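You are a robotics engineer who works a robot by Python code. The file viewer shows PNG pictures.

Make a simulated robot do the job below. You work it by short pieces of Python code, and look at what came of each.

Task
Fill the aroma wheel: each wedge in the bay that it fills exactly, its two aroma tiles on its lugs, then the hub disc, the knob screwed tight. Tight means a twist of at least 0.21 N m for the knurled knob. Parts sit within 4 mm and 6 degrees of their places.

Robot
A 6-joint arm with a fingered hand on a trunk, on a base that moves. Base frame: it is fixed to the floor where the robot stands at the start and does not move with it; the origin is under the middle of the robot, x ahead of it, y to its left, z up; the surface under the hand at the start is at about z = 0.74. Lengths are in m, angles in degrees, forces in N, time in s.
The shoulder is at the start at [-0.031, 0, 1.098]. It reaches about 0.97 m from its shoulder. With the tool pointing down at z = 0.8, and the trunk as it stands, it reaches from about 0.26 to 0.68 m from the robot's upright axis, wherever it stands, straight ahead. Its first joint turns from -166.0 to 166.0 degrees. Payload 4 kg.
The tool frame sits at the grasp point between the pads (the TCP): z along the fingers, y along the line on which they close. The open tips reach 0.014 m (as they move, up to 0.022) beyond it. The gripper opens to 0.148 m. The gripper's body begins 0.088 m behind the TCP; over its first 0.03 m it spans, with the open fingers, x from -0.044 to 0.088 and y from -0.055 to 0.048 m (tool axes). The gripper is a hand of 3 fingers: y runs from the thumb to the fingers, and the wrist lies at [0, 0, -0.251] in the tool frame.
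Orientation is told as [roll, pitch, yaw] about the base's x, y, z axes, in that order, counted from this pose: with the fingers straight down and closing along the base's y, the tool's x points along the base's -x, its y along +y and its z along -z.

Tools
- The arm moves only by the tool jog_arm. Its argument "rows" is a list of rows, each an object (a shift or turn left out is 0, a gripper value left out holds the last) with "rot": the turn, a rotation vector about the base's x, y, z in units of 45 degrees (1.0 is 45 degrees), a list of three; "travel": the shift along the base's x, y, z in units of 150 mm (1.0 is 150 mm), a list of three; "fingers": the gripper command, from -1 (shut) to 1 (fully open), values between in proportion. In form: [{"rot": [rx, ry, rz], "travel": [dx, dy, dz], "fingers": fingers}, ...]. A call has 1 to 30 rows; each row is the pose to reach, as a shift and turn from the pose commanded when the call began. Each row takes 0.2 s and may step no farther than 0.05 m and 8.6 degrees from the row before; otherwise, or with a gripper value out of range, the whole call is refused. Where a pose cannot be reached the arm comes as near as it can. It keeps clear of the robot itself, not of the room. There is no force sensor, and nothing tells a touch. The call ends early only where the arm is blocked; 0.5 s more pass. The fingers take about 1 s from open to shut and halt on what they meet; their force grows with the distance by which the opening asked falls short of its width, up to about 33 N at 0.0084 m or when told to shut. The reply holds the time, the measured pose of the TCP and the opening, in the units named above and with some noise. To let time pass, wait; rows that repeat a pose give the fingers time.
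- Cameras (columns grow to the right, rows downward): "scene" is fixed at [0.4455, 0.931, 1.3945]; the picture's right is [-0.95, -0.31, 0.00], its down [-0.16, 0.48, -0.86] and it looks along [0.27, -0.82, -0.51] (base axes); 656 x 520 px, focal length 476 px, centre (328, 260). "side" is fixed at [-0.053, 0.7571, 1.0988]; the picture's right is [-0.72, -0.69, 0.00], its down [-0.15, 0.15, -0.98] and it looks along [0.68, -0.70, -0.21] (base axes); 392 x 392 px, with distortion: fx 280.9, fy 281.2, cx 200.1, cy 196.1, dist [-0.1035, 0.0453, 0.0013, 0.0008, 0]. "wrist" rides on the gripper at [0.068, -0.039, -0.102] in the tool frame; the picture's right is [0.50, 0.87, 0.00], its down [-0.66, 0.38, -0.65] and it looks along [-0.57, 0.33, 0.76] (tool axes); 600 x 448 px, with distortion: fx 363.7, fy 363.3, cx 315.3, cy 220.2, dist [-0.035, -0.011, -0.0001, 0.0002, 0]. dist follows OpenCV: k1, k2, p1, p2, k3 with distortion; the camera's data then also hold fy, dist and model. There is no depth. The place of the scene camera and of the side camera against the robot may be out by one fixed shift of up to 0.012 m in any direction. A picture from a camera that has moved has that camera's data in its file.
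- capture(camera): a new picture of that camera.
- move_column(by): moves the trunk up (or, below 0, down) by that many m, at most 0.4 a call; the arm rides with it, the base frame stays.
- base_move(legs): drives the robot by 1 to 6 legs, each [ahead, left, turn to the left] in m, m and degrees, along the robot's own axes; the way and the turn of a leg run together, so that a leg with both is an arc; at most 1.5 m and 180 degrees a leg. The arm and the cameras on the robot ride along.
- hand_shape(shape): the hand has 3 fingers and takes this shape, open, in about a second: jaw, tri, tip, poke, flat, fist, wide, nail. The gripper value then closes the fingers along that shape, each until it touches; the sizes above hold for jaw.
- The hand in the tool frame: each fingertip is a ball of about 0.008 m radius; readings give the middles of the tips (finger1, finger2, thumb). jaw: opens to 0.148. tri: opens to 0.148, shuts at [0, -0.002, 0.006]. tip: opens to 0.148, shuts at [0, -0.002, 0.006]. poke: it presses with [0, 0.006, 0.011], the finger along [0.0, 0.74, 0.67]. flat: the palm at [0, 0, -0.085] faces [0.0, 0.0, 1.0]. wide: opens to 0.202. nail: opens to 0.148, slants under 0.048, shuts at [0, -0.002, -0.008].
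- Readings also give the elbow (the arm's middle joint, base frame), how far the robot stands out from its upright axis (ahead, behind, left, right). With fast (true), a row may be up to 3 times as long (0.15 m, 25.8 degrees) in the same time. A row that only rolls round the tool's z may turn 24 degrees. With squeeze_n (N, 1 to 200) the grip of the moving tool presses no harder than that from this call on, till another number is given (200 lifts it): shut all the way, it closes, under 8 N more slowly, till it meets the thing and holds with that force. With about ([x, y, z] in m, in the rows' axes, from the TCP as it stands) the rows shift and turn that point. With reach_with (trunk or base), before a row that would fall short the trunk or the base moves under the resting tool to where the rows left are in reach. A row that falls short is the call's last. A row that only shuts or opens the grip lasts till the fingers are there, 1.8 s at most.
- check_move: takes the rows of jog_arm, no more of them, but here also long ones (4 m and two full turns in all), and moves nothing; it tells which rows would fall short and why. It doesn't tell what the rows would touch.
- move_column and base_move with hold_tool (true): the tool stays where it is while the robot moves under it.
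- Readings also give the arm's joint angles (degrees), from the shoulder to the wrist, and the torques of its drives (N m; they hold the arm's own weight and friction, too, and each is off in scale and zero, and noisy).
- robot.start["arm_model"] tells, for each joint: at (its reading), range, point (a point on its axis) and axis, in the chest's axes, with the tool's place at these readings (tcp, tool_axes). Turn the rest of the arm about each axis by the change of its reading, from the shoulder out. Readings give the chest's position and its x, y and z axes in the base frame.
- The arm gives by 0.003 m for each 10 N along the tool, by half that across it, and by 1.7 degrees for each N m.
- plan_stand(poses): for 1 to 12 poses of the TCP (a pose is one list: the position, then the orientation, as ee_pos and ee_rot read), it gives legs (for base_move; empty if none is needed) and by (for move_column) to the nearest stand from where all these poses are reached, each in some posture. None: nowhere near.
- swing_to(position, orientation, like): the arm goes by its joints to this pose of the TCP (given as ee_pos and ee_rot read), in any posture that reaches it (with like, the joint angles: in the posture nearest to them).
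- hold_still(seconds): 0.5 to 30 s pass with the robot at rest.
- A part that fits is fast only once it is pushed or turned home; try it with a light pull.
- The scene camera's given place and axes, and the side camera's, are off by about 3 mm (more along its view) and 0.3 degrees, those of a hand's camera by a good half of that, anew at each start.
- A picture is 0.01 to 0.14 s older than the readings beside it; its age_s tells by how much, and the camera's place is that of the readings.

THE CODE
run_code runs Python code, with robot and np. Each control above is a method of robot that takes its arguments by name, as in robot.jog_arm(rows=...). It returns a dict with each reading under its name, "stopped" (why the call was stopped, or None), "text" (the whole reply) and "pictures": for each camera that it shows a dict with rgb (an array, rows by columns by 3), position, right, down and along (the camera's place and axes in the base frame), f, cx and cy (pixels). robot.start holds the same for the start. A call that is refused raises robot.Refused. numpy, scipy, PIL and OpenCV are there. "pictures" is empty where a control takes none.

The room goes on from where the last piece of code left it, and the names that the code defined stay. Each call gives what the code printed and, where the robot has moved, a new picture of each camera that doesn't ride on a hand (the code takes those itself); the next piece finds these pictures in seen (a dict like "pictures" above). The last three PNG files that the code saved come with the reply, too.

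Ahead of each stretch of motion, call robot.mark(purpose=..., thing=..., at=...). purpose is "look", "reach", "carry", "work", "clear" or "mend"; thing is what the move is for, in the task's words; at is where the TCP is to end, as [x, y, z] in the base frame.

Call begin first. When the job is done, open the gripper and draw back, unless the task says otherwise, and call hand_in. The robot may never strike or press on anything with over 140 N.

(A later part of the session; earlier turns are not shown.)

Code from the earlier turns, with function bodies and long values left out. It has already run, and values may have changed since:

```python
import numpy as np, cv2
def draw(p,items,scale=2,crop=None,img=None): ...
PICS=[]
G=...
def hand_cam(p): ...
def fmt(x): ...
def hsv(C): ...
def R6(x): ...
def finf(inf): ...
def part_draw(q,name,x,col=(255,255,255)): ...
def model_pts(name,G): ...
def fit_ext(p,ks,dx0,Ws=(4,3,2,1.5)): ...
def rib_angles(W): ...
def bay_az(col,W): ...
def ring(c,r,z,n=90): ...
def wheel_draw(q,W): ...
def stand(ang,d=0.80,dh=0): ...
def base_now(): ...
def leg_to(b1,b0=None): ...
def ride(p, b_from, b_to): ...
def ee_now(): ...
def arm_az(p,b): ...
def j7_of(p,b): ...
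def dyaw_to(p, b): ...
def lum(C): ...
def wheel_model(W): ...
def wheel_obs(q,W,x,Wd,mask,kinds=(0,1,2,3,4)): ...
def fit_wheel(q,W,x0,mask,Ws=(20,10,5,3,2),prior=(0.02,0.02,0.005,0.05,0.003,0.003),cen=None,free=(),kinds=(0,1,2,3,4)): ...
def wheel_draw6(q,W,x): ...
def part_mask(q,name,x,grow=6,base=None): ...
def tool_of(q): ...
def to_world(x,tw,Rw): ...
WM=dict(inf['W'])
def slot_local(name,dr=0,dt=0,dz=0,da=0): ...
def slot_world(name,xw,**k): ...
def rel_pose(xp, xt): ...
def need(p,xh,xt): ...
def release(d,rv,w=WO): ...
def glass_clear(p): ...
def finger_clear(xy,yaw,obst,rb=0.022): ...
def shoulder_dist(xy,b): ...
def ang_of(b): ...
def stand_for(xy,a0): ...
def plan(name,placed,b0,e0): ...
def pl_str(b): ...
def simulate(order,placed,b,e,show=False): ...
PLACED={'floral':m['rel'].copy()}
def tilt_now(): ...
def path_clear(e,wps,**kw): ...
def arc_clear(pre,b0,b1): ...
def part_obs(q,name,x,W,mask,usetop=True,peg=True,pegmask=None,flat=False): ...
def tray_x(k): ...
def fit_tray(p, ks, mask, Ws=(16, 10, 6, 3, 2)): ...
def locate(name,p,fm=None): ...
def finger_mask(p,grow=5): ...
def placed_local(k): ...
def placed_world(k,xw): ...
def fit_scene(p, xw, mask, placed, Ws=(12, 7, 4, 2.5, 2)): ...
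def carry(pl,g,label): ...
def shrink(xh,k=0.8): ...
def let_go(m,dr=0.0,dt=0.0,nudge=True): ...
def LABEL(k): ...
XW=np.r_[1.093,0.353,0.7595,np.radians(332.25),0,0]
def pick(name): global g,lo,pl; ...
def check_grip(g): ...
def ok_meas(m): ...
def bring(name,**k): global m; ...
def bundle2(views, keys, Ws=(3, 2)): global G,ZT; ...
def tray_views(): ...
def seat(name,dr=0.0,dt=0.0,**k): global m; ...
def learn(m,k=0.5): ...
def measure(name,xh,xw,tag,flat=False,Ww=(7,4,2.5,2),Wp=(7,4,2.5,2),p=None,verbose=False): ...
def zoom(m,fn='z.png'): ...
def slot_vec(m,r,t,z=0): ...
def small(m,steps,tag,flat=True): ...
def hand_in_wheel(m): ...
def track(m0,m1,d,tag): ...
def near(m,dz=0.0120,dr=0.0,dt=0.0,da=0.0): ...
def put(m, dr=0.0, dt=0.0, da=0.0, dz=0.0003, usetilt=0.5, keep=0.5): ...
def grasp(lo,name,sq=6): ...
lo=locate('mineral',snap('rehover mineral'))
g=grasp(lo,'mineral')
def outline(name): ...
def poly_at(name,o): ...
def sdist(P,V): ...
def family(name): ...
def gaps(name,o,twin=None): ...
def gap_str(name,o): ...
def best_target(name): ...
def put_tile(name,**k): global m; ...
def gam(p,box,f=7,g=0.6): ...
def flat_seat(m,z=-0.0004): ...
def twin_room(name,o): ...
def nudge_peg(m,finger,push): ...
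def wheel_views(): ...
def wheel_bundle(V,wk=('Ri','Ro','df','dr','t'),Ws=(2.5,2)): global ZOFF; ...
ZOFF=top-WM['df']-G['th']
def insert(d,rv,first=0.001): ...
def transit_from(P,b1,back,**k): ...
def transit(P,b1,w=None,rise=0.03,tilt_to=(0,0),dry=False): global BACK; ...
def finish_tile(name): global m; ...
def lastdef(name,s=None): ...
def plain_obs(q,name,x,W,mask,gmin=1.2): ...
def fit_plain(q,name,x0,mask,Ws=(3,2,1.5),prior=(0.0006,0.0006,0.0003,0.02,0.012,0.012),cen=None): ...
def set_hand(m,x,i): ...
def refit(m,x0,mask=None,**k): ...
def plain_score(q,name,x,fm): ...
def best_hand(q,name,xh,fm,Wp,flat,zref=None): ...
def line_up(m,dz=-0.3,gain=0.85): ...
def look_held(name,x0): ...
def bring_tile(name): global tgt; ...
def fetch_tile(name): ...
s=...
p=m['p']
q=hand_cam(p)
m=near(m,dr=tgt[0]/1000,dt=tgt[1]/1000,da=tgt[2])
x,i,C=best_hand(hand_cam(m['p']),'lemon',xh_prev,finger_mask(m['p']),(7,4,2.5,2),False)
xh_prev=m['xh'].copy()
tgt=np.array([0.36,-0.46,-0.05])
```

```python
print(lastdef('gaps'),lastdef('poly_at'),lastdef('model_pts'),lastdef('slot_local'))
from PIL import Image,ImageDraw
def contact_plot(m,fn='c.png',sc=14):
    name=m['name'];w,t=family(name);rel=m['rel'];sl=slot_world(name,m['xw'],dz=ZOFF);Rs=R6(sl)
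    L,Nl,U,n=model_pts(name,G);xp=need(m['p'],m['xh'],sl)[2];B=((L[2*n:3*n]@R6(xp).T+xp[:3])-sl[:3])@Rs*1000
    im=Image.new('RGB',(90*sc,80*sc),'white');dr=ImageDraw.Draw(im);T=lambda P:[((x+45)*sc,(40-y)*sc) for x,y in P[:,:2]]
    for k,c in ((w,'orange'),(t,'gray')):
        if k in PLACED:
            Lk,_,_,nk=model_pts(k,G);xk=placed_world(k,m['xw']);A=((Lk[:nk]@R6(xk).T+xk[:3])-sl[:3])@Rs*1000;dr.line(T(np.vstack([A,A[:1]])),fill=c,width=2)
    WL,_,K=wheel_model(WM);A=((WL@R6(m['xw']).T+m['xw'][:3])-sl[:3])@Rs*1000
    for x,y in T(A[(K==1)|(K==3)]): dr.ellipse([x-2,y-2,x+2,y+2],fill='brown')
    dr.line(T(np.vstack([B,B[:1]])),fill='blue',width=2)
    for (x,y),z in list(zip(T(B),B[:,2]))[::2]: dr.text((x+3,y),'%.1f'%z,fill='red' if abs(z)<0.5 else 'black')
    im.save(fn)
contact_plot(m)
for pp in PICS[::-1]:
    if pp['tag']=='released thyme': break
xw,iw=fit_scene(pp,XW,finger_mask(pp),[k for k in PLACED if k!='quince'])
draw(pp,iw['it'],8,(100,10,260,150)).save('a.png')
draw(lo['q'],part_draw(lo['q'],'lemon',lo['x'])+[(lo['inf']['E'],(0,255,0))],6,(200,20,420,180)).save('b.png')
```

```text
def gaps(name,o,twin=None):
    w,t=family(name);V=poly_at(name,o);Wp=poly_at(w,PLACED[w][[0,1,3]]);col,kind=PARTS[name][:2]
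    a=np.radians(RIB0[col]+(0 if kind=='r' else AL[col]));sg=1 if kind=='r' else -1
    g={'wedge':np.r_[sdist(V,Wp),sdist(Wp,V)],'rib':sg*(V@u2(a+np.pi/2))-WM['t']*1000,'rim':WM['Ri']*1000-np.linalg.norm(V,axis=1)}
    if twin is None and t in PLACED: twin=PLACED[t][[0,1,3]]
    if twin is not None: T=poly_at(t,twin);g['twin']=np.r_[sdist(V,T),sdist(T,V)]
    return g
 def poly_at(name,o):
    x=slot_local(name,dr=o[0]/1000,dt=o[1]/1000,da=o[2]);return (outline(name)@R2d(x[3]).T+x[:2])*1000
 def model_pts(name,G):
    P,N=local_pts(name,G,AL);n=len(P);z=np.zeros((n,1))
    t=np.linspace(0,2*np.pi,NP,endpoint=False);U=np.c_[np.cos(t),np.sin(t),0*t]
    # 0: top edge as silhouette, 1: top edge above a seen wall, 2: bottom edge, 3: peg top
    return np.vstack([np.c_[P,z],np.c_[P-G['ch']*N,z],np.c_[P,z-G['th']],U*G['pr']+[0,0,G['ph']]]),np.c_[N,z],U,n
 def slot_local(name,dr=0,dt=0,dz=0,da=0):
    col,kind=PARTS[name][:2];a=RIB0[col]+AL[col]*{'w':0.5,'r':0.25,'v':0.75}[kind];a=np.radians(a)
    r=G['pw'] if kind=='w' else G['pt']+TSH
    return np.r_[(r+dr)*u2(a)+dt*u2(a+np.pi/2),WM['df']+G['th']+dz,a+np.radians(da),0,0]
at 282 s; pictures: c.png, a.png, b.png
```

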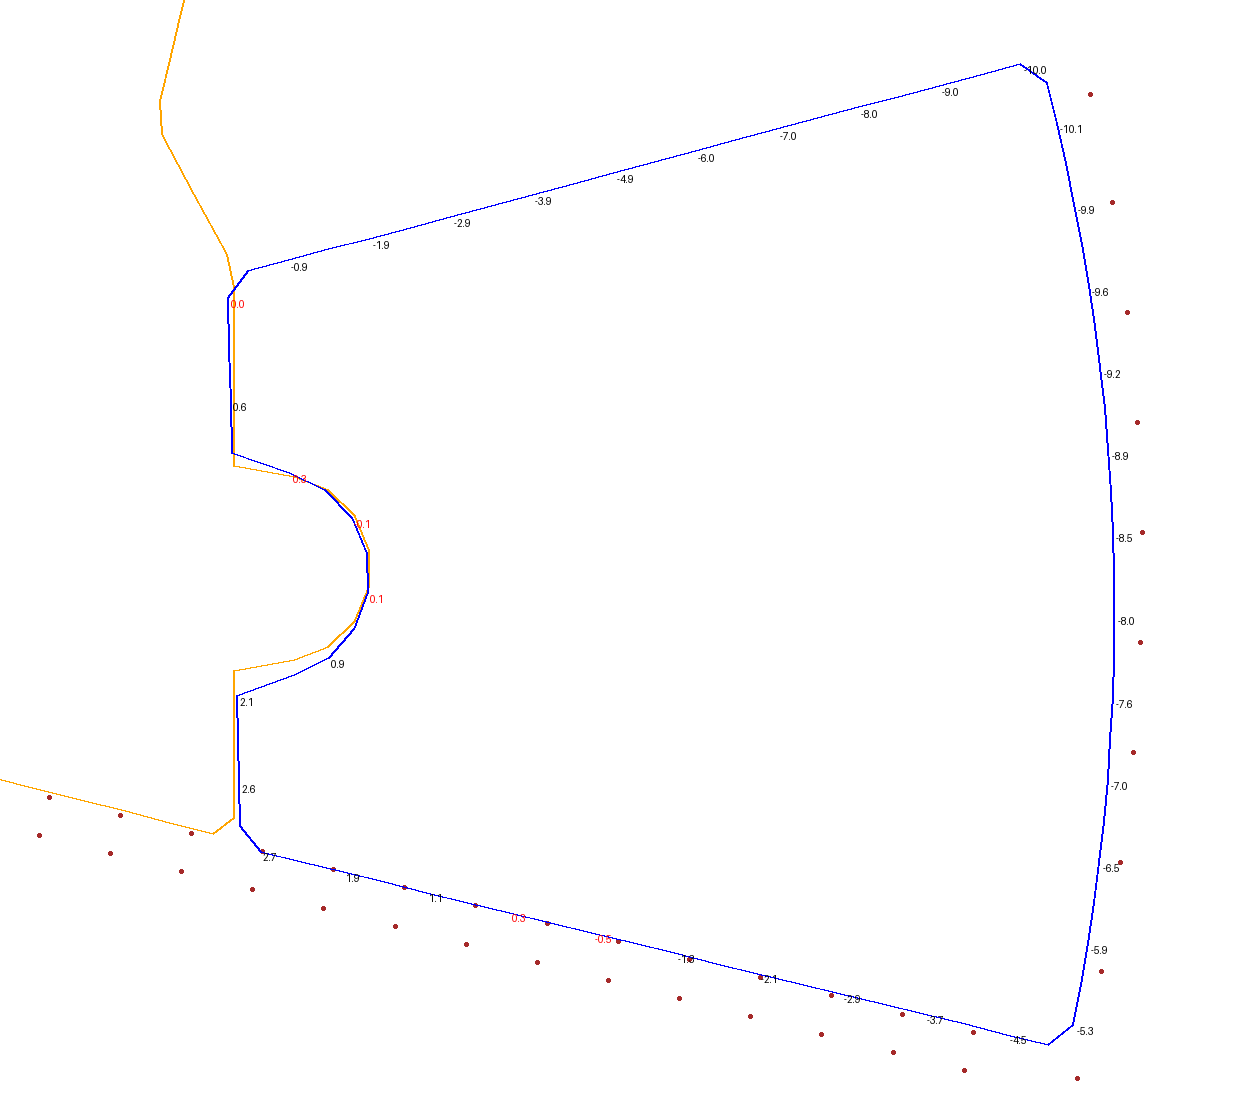

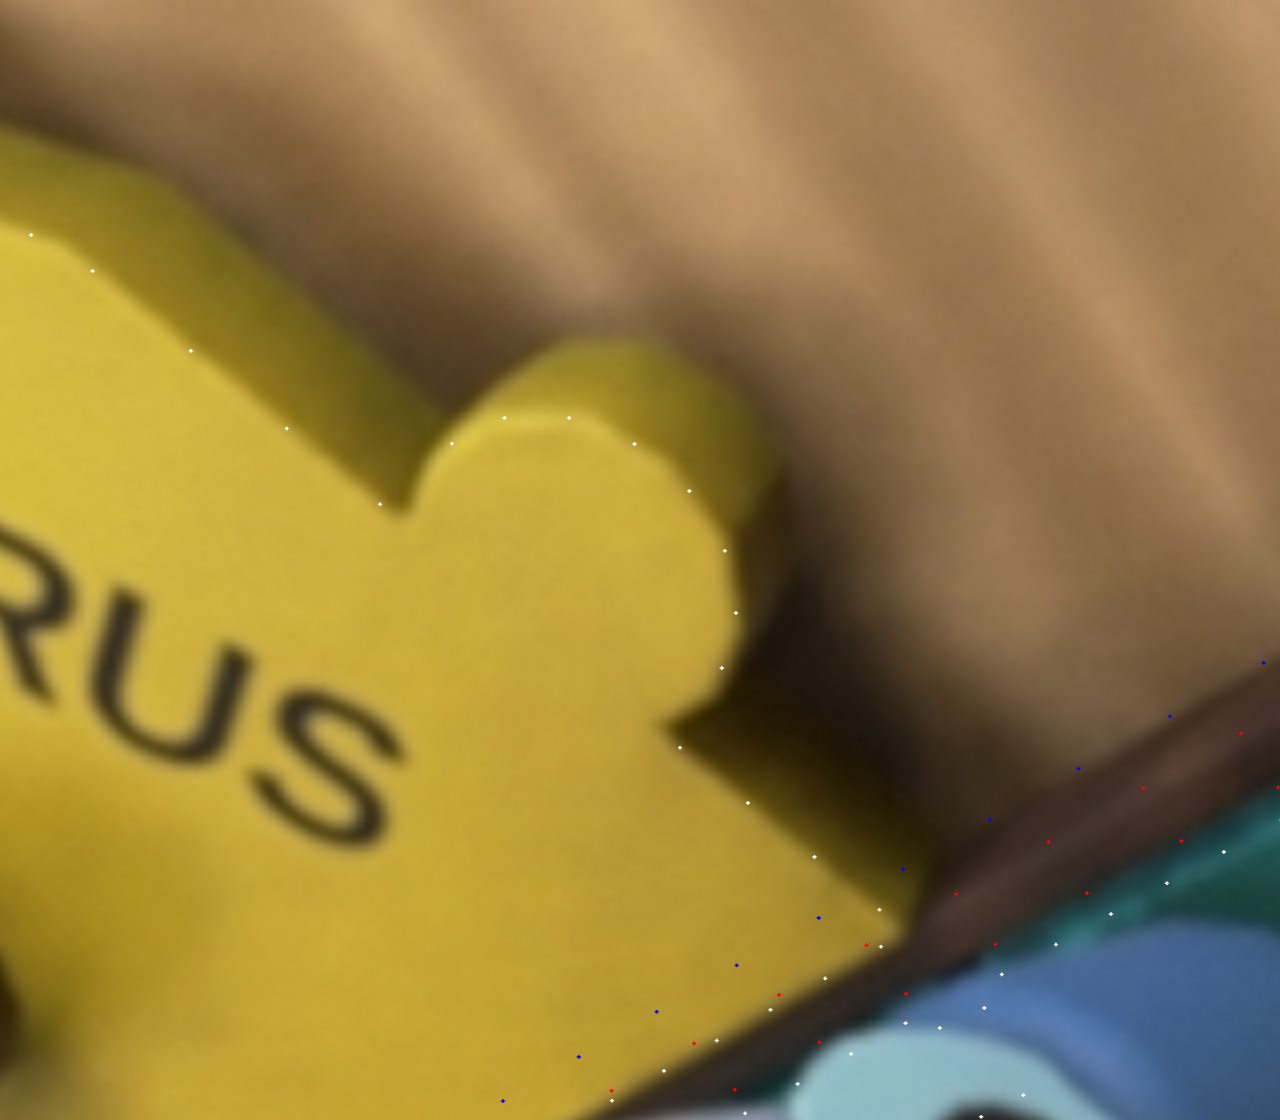

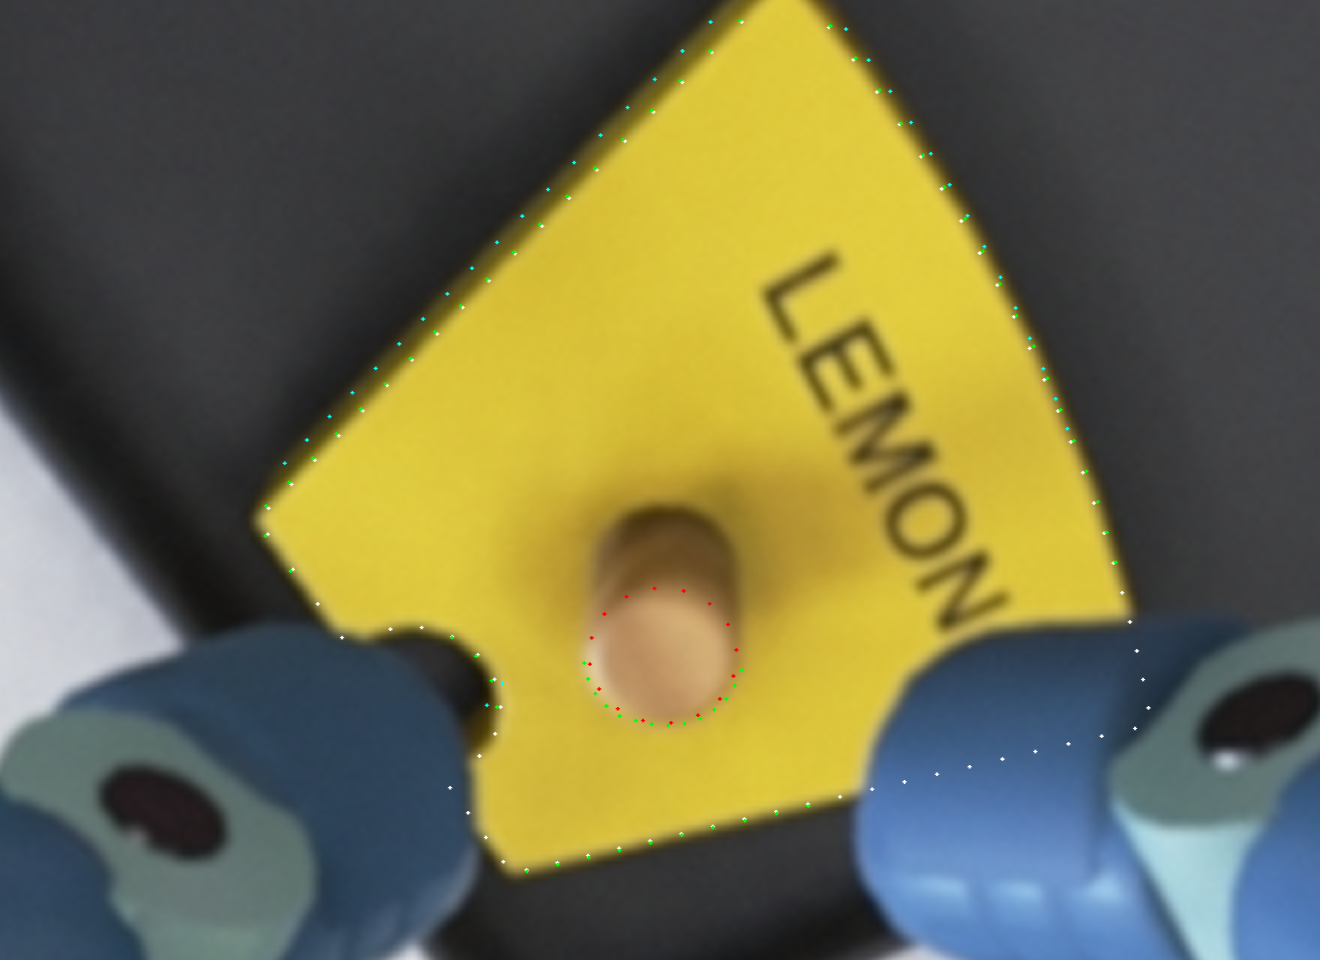

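```python
tw,Rw=tool_of(m['p']);robot.mark(purpose='mend',thing=LABEL('lemon'),at=[float(tw[0]),float(tw[1]),0.779])
m['xh']=(m['xh']+xh_prev)/2
m=small(m,[(0,0,3.5),(0.3,0.15,7.0,-0.2),(0.65,0.35,8.5,-0.5),(0.65,0.35,8.5,-0.5)],'mend lemon',flat=False);m['im'].save('a.png');zoom(m,'b.png');contact_plot(m)
```

```text
{'stopped': None, 'time': 283.2, 'ee_pos': [1.0726, 0.4647, 0.7878], 'ee_rot': [0.5, -0.3, -49.4], 'grip_width': 0.0094, 'robot x, y, heading': [0.4713, 0.7061, -58.4]}
 j [-34.8, 61.6, 0.0, 54.8, -5.8, 55.9, -61.2] tq [-4.52, -23.58, 0.16, -6.57, 0.13, -0.1, 0.28] tips [[0.0109, 0.0065, 0.005], [-0.0101, 0.0058, 0.0047], [0.0, -0.0102, 0.0056]]
mend lemon | hand xyz [ -0.21   0.1  -18.56] yaw 150.75 tilt [-0.67 -4.22] n 61 inl 57 med 0.10 sd [0.07 0.05 0.12] [0.12 0.19 0.21]
  wheel xyz [1092.35  350.73  759.44] yaw 332.24 tilt [0.17 0.26] n 321 inl 319 med 0.10 sd [0.09 0.05 0.07] [0.04 0.04 0.04] nw 49
  others {'floral': [-0.2, 0.3, -0.3, 23.0], 'stone': [-0.7, -0.2, -0.1, 24.0], 'citrus': [0.4, -0.6, 0.0, 23.0], 'herbal': [-0.4, -0.3, 0.3, 16.0], 'orchard': [-0.2, -0.2, 0.0, 46.0], 'mineral': [0.5, 0.3, -0.1, 20.0], 'pear': [0.1, -0.2, 0.9, 24.0], 'fennel': [0.4, -0.7, -0.3, 28.0], 'peach': [-0.3, 0.1, -0.1, 36.0], 'thyme': [0.6, 0.6, 0.0, 32.0]}
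  IN SLOT (r,t,z,yaw,tilts) [ 0.56 -0.51  8.28  0.85 -2.32  4.27]
at 283 s; pictures: scene, side, a.png, b.png, c.png
```

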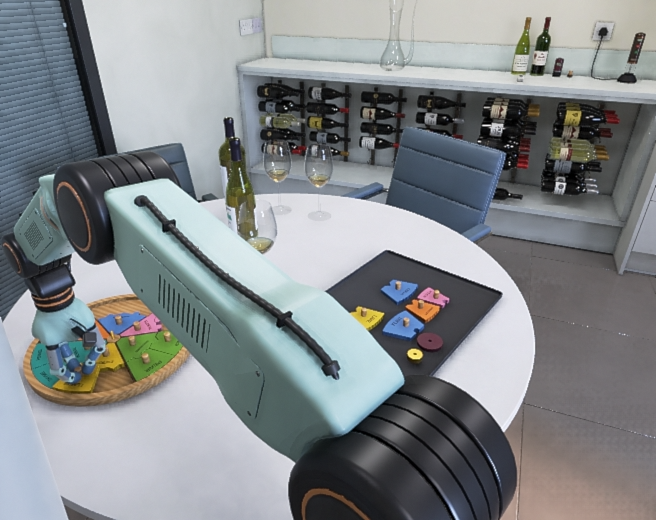

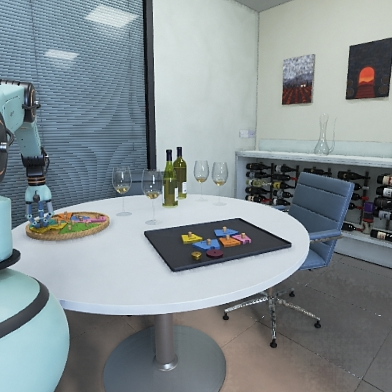

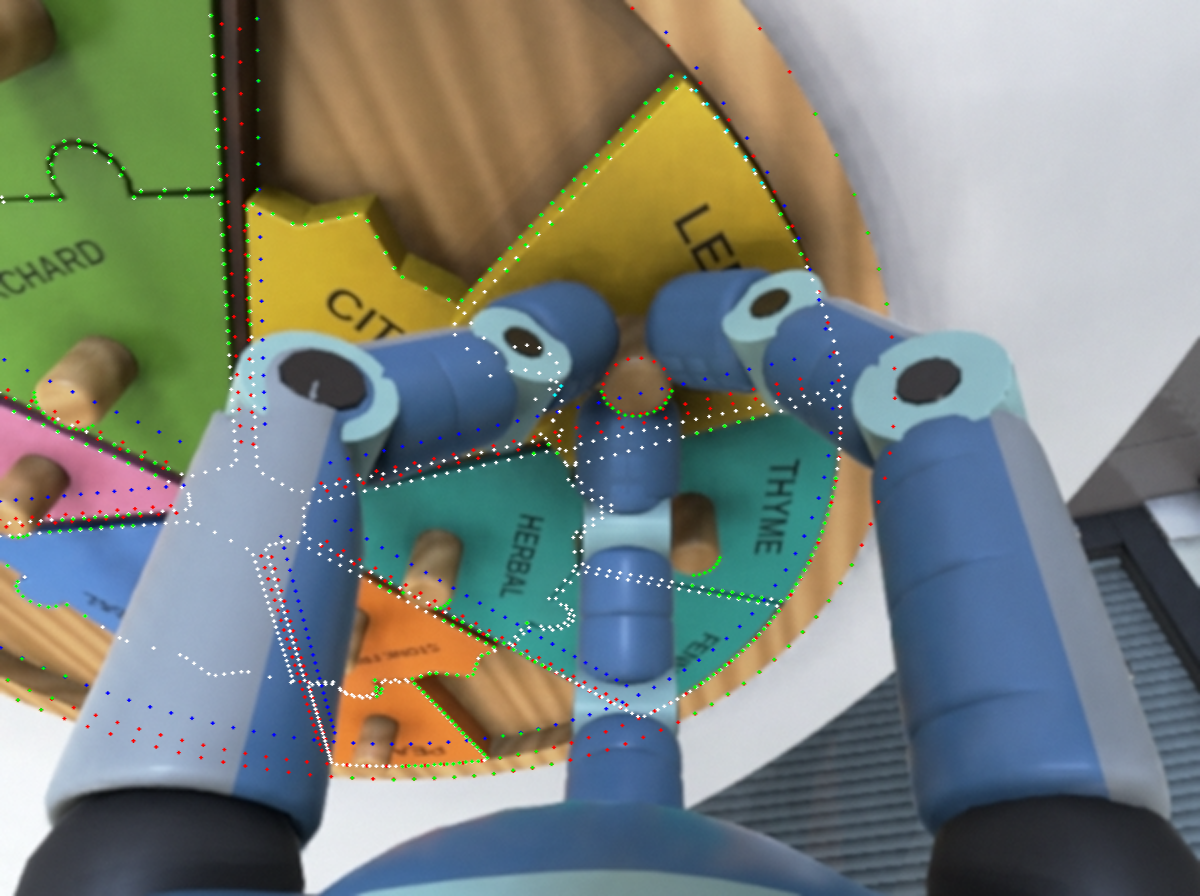

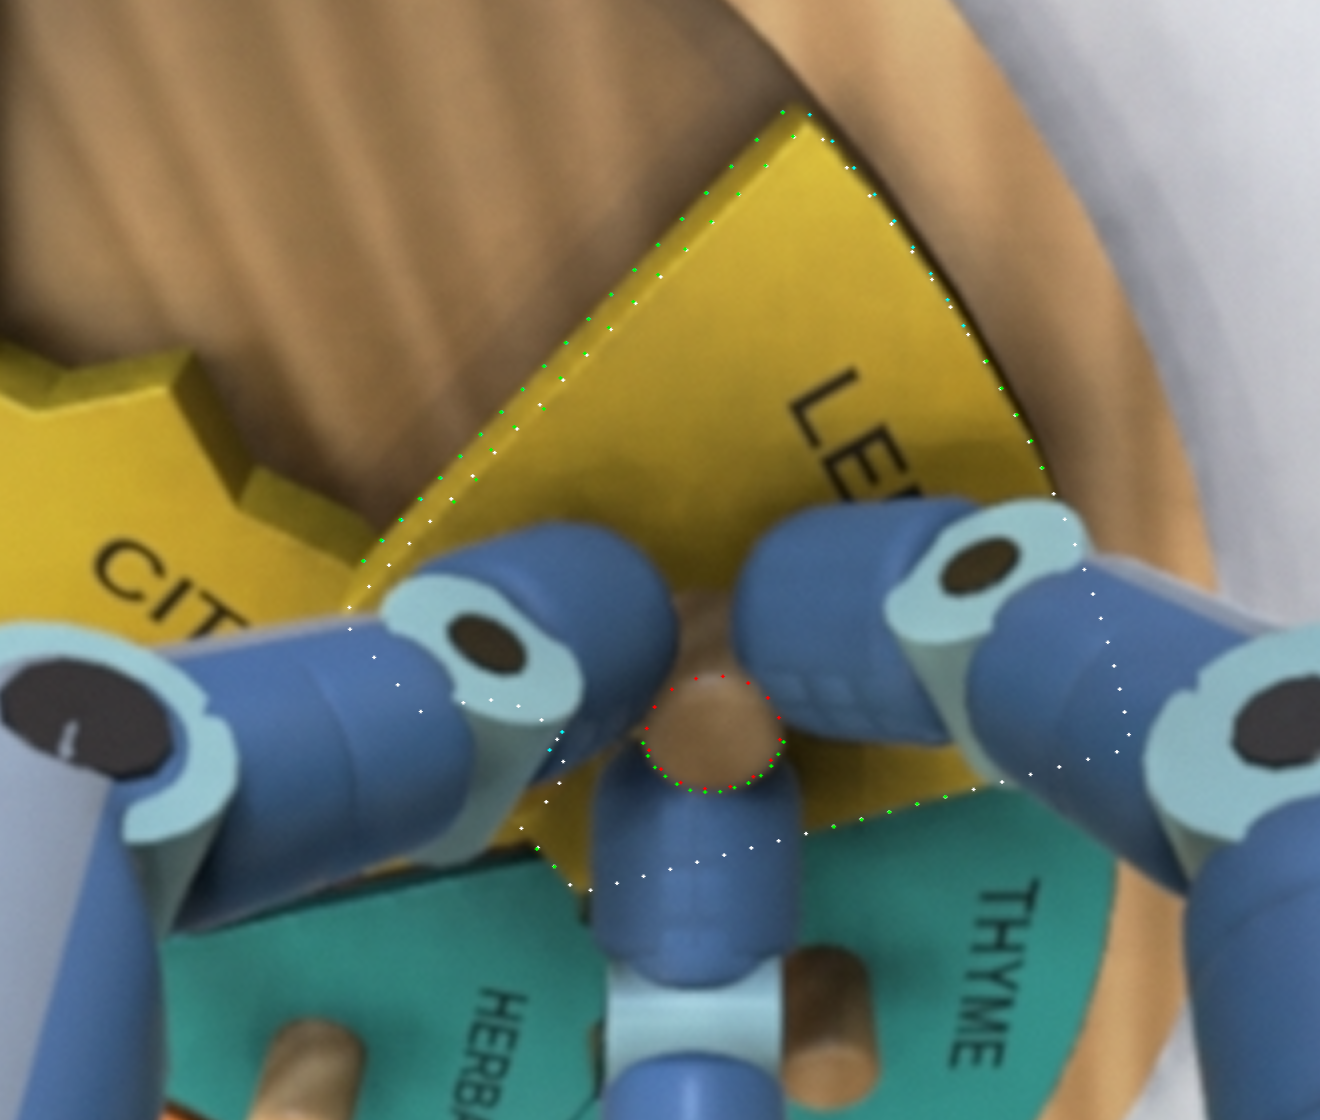

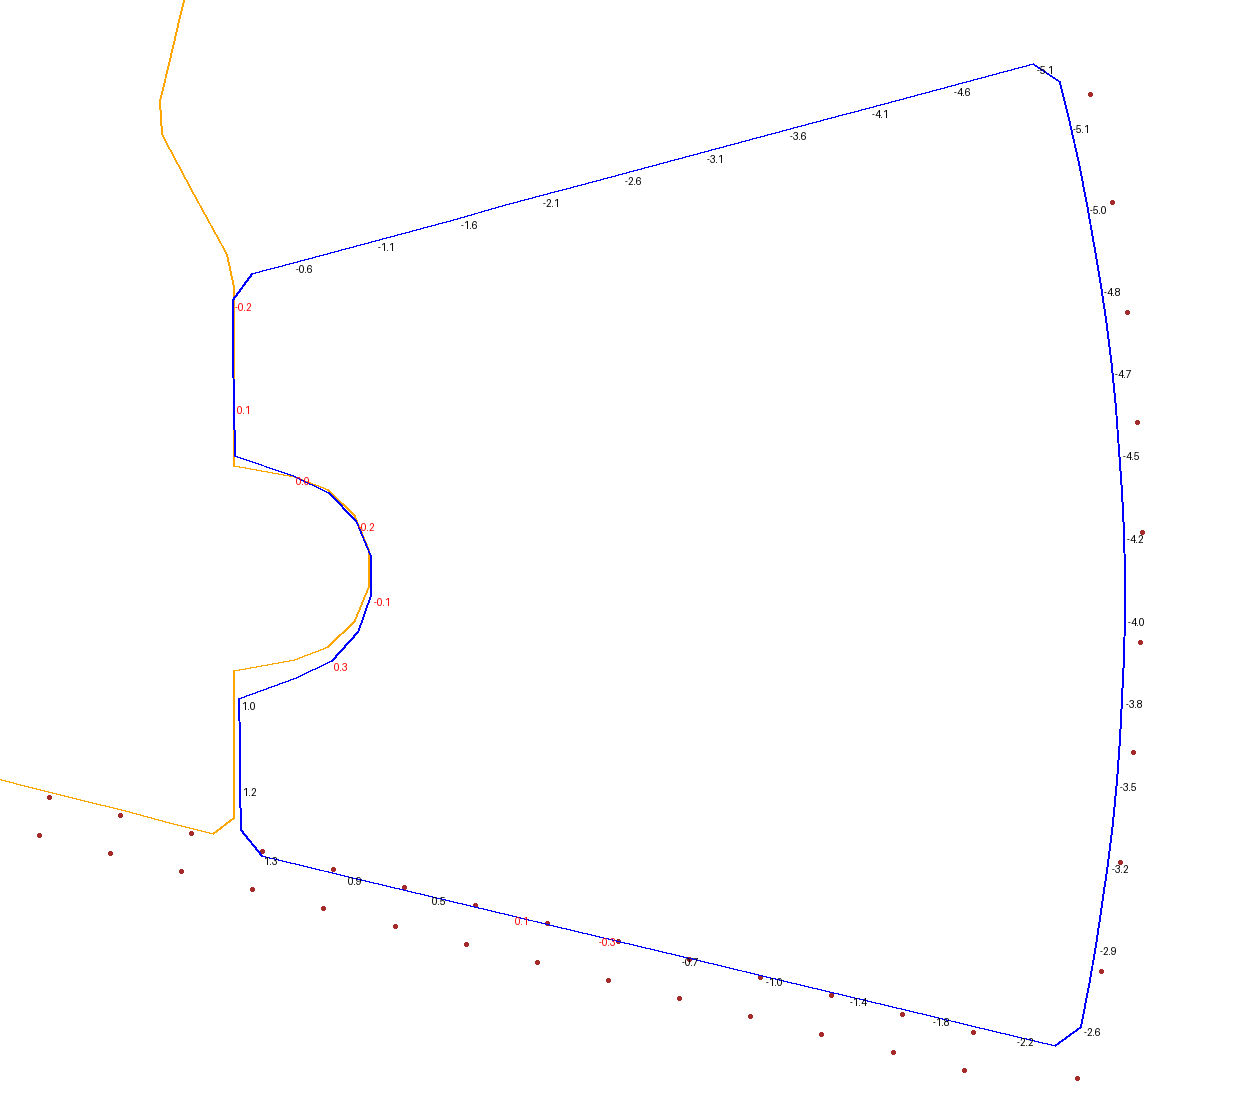

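```python
m=small(m,[(0.35,0.2,0.5,-0.5),(0.7,0.35,0.7,-0.9),(0.7,0.35,0.7,-0.9)],'mend lemon 2',flat=False);m['im'].save('a.png');zoom(m,'b.png');contact_plot(m)
```

```text
{'stopped': None, 'time': 283.9, 'ee_pos': [1.0715, 0.4636, 0.788], 'ee_rot': [0.4, -0.4, -50.1], 'grip_width': 0.0093, 'robot x, y, heading': [0.4713, 0.7061, -58.4]}
 j [-34.8, 61.2, 0.0, 55.4, -5.8, 55.7, -60.4] tq [-4.27, -23.13, 0.16, -5.53, 0.02, 0.12, 0.32] tips [[0.0109, 0.0065, 0.005], [-0.0101, 0.0058, 0.0047], [0.0, -0.0102, 0.0056]]
mend lemon 2 | hand xyz [ -0.04   0.22 -18.5 ] yaw 149.18 tilt [ 0.47 -4.24] n 59 inl 56 med 0.13 sd [0.08 0.05 0.12] [0.12 0.19 0.21]
  wheel xyz [1092.7   351.41  760.28] yaw 332.25 tilt [0.07 0.21] n 322 inl 320 med 0.10 sd [0.1  0.06 0.08] [0.05 0.03 0.04] nw 46
  others {'floral': [-0.2, 0.3, -0.3, 25.0], 'stone': [-0.7, -0.2, -0.1, 25.0], 'citrus': [0.4, -0.6, 0.0, 23.0], 'herbal': [-0.4, -0.2, 0.3, 17.0], 'orchard': [-0.2, -0.2, 0.1, 44.0], 'mineral': [0.5, 0.3, -0.1, 20.0], 'pear': [0.1, -0.2, 0.9, 24.0], 'fennel': [0.3, -0.6, -0.7, 29.0], 'peach': [-0.3, 0.1, -0.1, 38.0], 'thyme': [0.6, 0.7, 0.1, 31.0]}
  IN SLOT (r,t,z,yaw,tilts) [ 1.13 -0.55  8.87 -1.45 -3.25  3.73]
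at 284 s; pictures: scene, side, a.png, b.png, c.png
```

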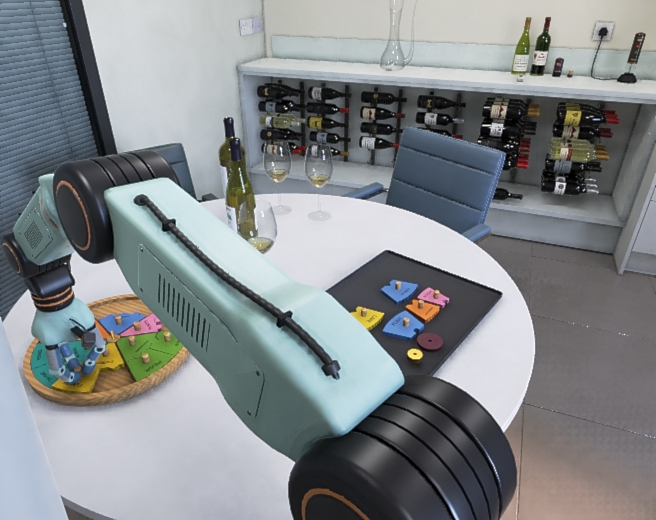

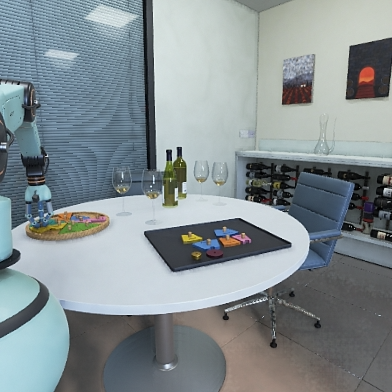

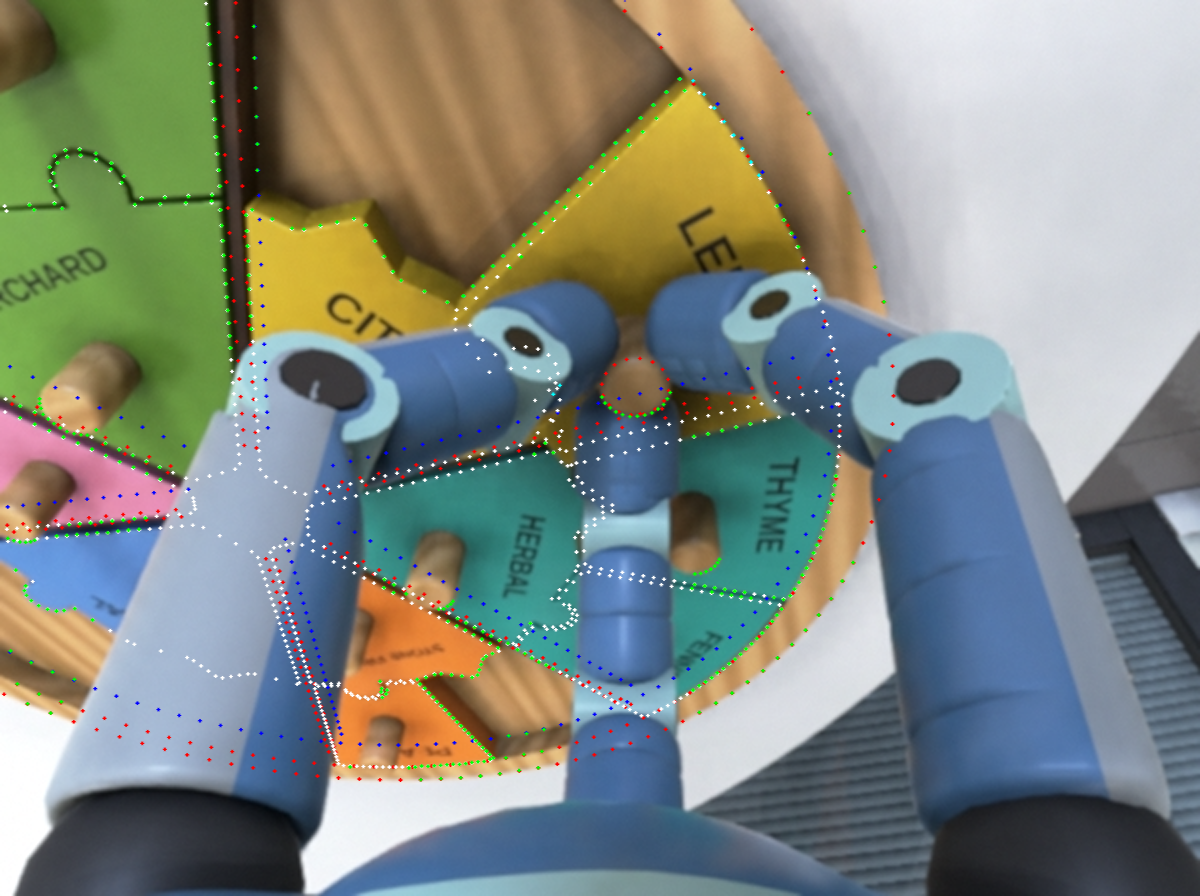

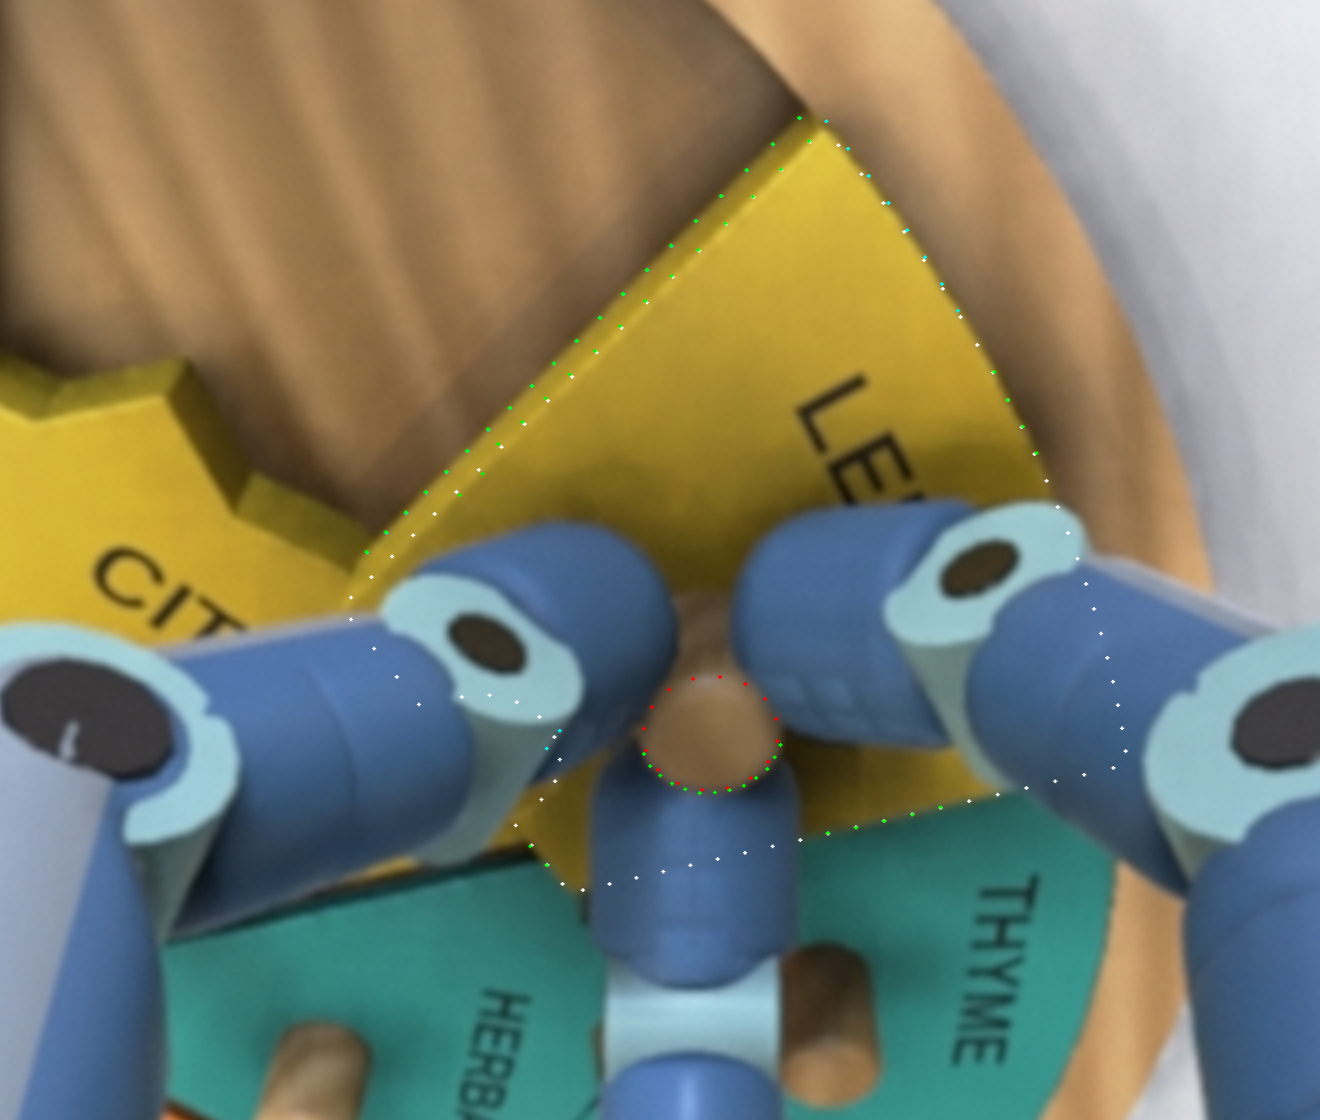

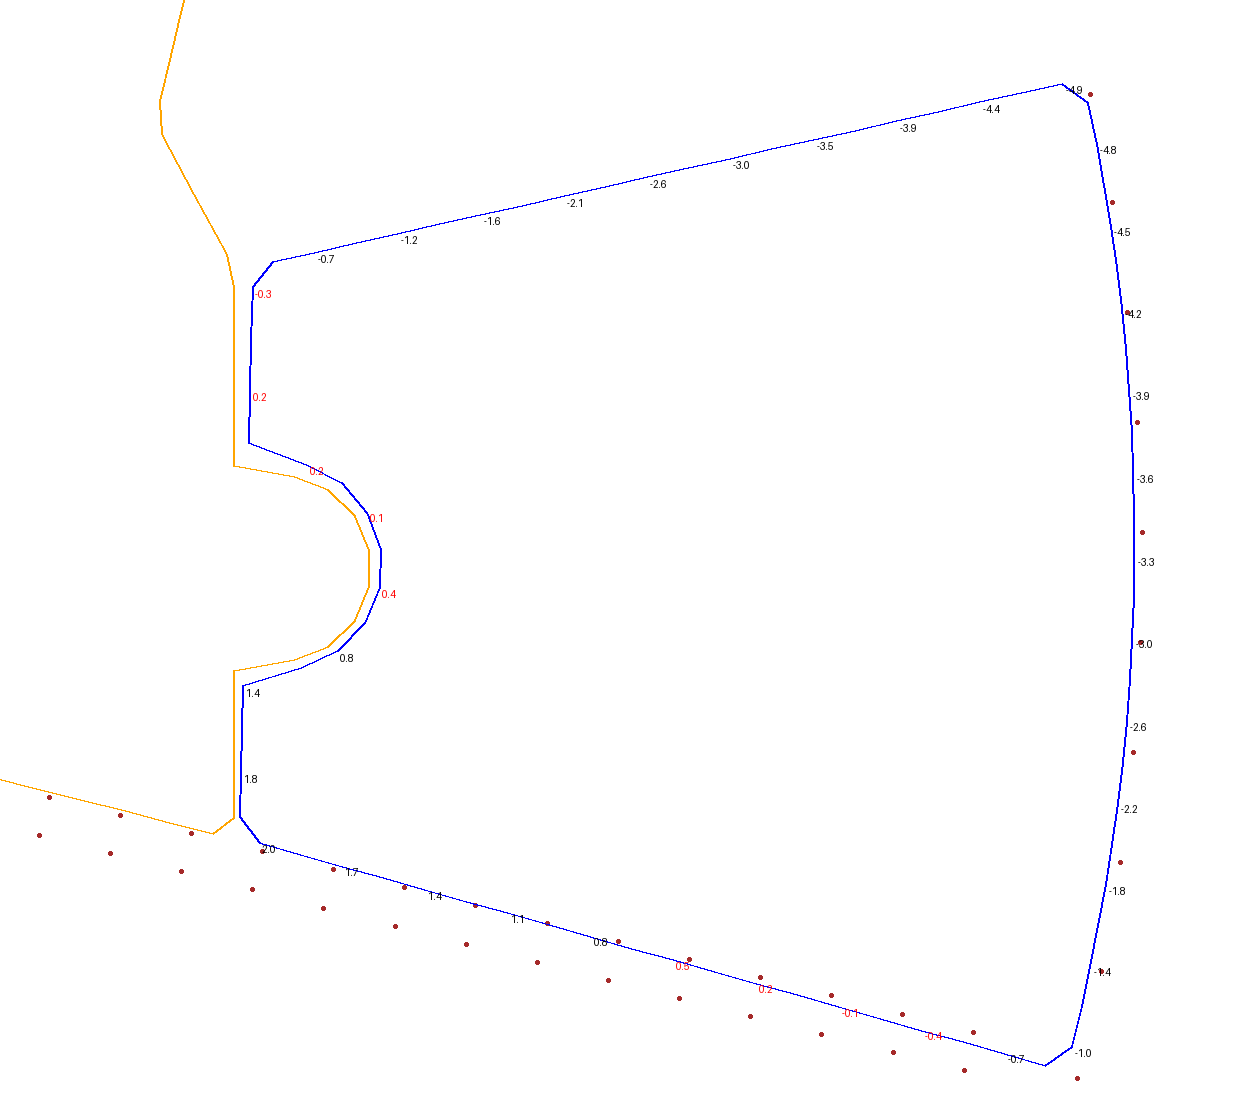

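```python
m=small(m,[(-0.05,0.4,0,0.7),(-0.1,0.7,-0.2,1.2),(-0.1,0.7,-1.0,1.2),(-0.1,0.7,-2.2,1.2)],'mend lemon 3',flat=False);m['im'].save('a.png');zoom(m,'b.png');contact_plot(m)
```

```text
{'stopped': None, 'time': 285.0, 'ee_pos': [1.0704, 0.4641, 0.7863], 'ee_rot': [0.5, -0.4, -49.3], 'grip_width': 0.0089, 'robot x, y, heading': [0.4713, 0.7061, -58.4]}
 j [-34.8, 61.1, 0.0, 56.0, -5.9, 55.1, -61.1] tq [-5.13, -22.71, 0.22, -5.02, 0.0, 0.34, 0.3] tips [[0.0109, 0.0065, 0.005], [-0.0092, 0.007, 0.0055], [0.0, -0.0102, 0.0056]]
mend lemon 3 | hand xyz [  0.29   0.42 -18.76] yaw 149.06 tilt [-0.48 -3.62] n 63 inl 58 med 0.14 sd [0.09 0.05 0.14] [0.13 0.21 0.28]
  wheel xyz [1093.11  351.13  759.04] yaw 332.20 tilt [0.02 0.17] n 318 inl 316 med 0.10 sd [0.09 0.06 0.08] [0.05 0.04 0.04] nw 47
  others {'floral': [-0.1, 0.3, -0.3, 23.0], 'stone': [-0.7, -0.3, -0.2, 26.0], 'citrus': [0.4, -0.6, 0.1, 22.0], 'herbal': [-0.3, -0.3, 0.3, 16.0], 'orchard': [-0.3, -0.2, 0.0, 46.0], 'mineral': [0.5, 0.3, -0.1, 20.0], 'pear': [0.1, -0.3, 0.9, 25.0], 'fennel': [0.3, -0.8, -1.0, 26.0], 'peach': [-0.3, 0.1, -0.0, 37.0], 'thyme': [0.6, 0.6, 0.0, 30.0]}
  IN SLOT (r,t,z,yaw,tilts) [ 0.93  0.53  8.05 -0.83 -2.21  3.69]
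at 285 s; pictures: scene, side, a.png, b.png, c.png
```

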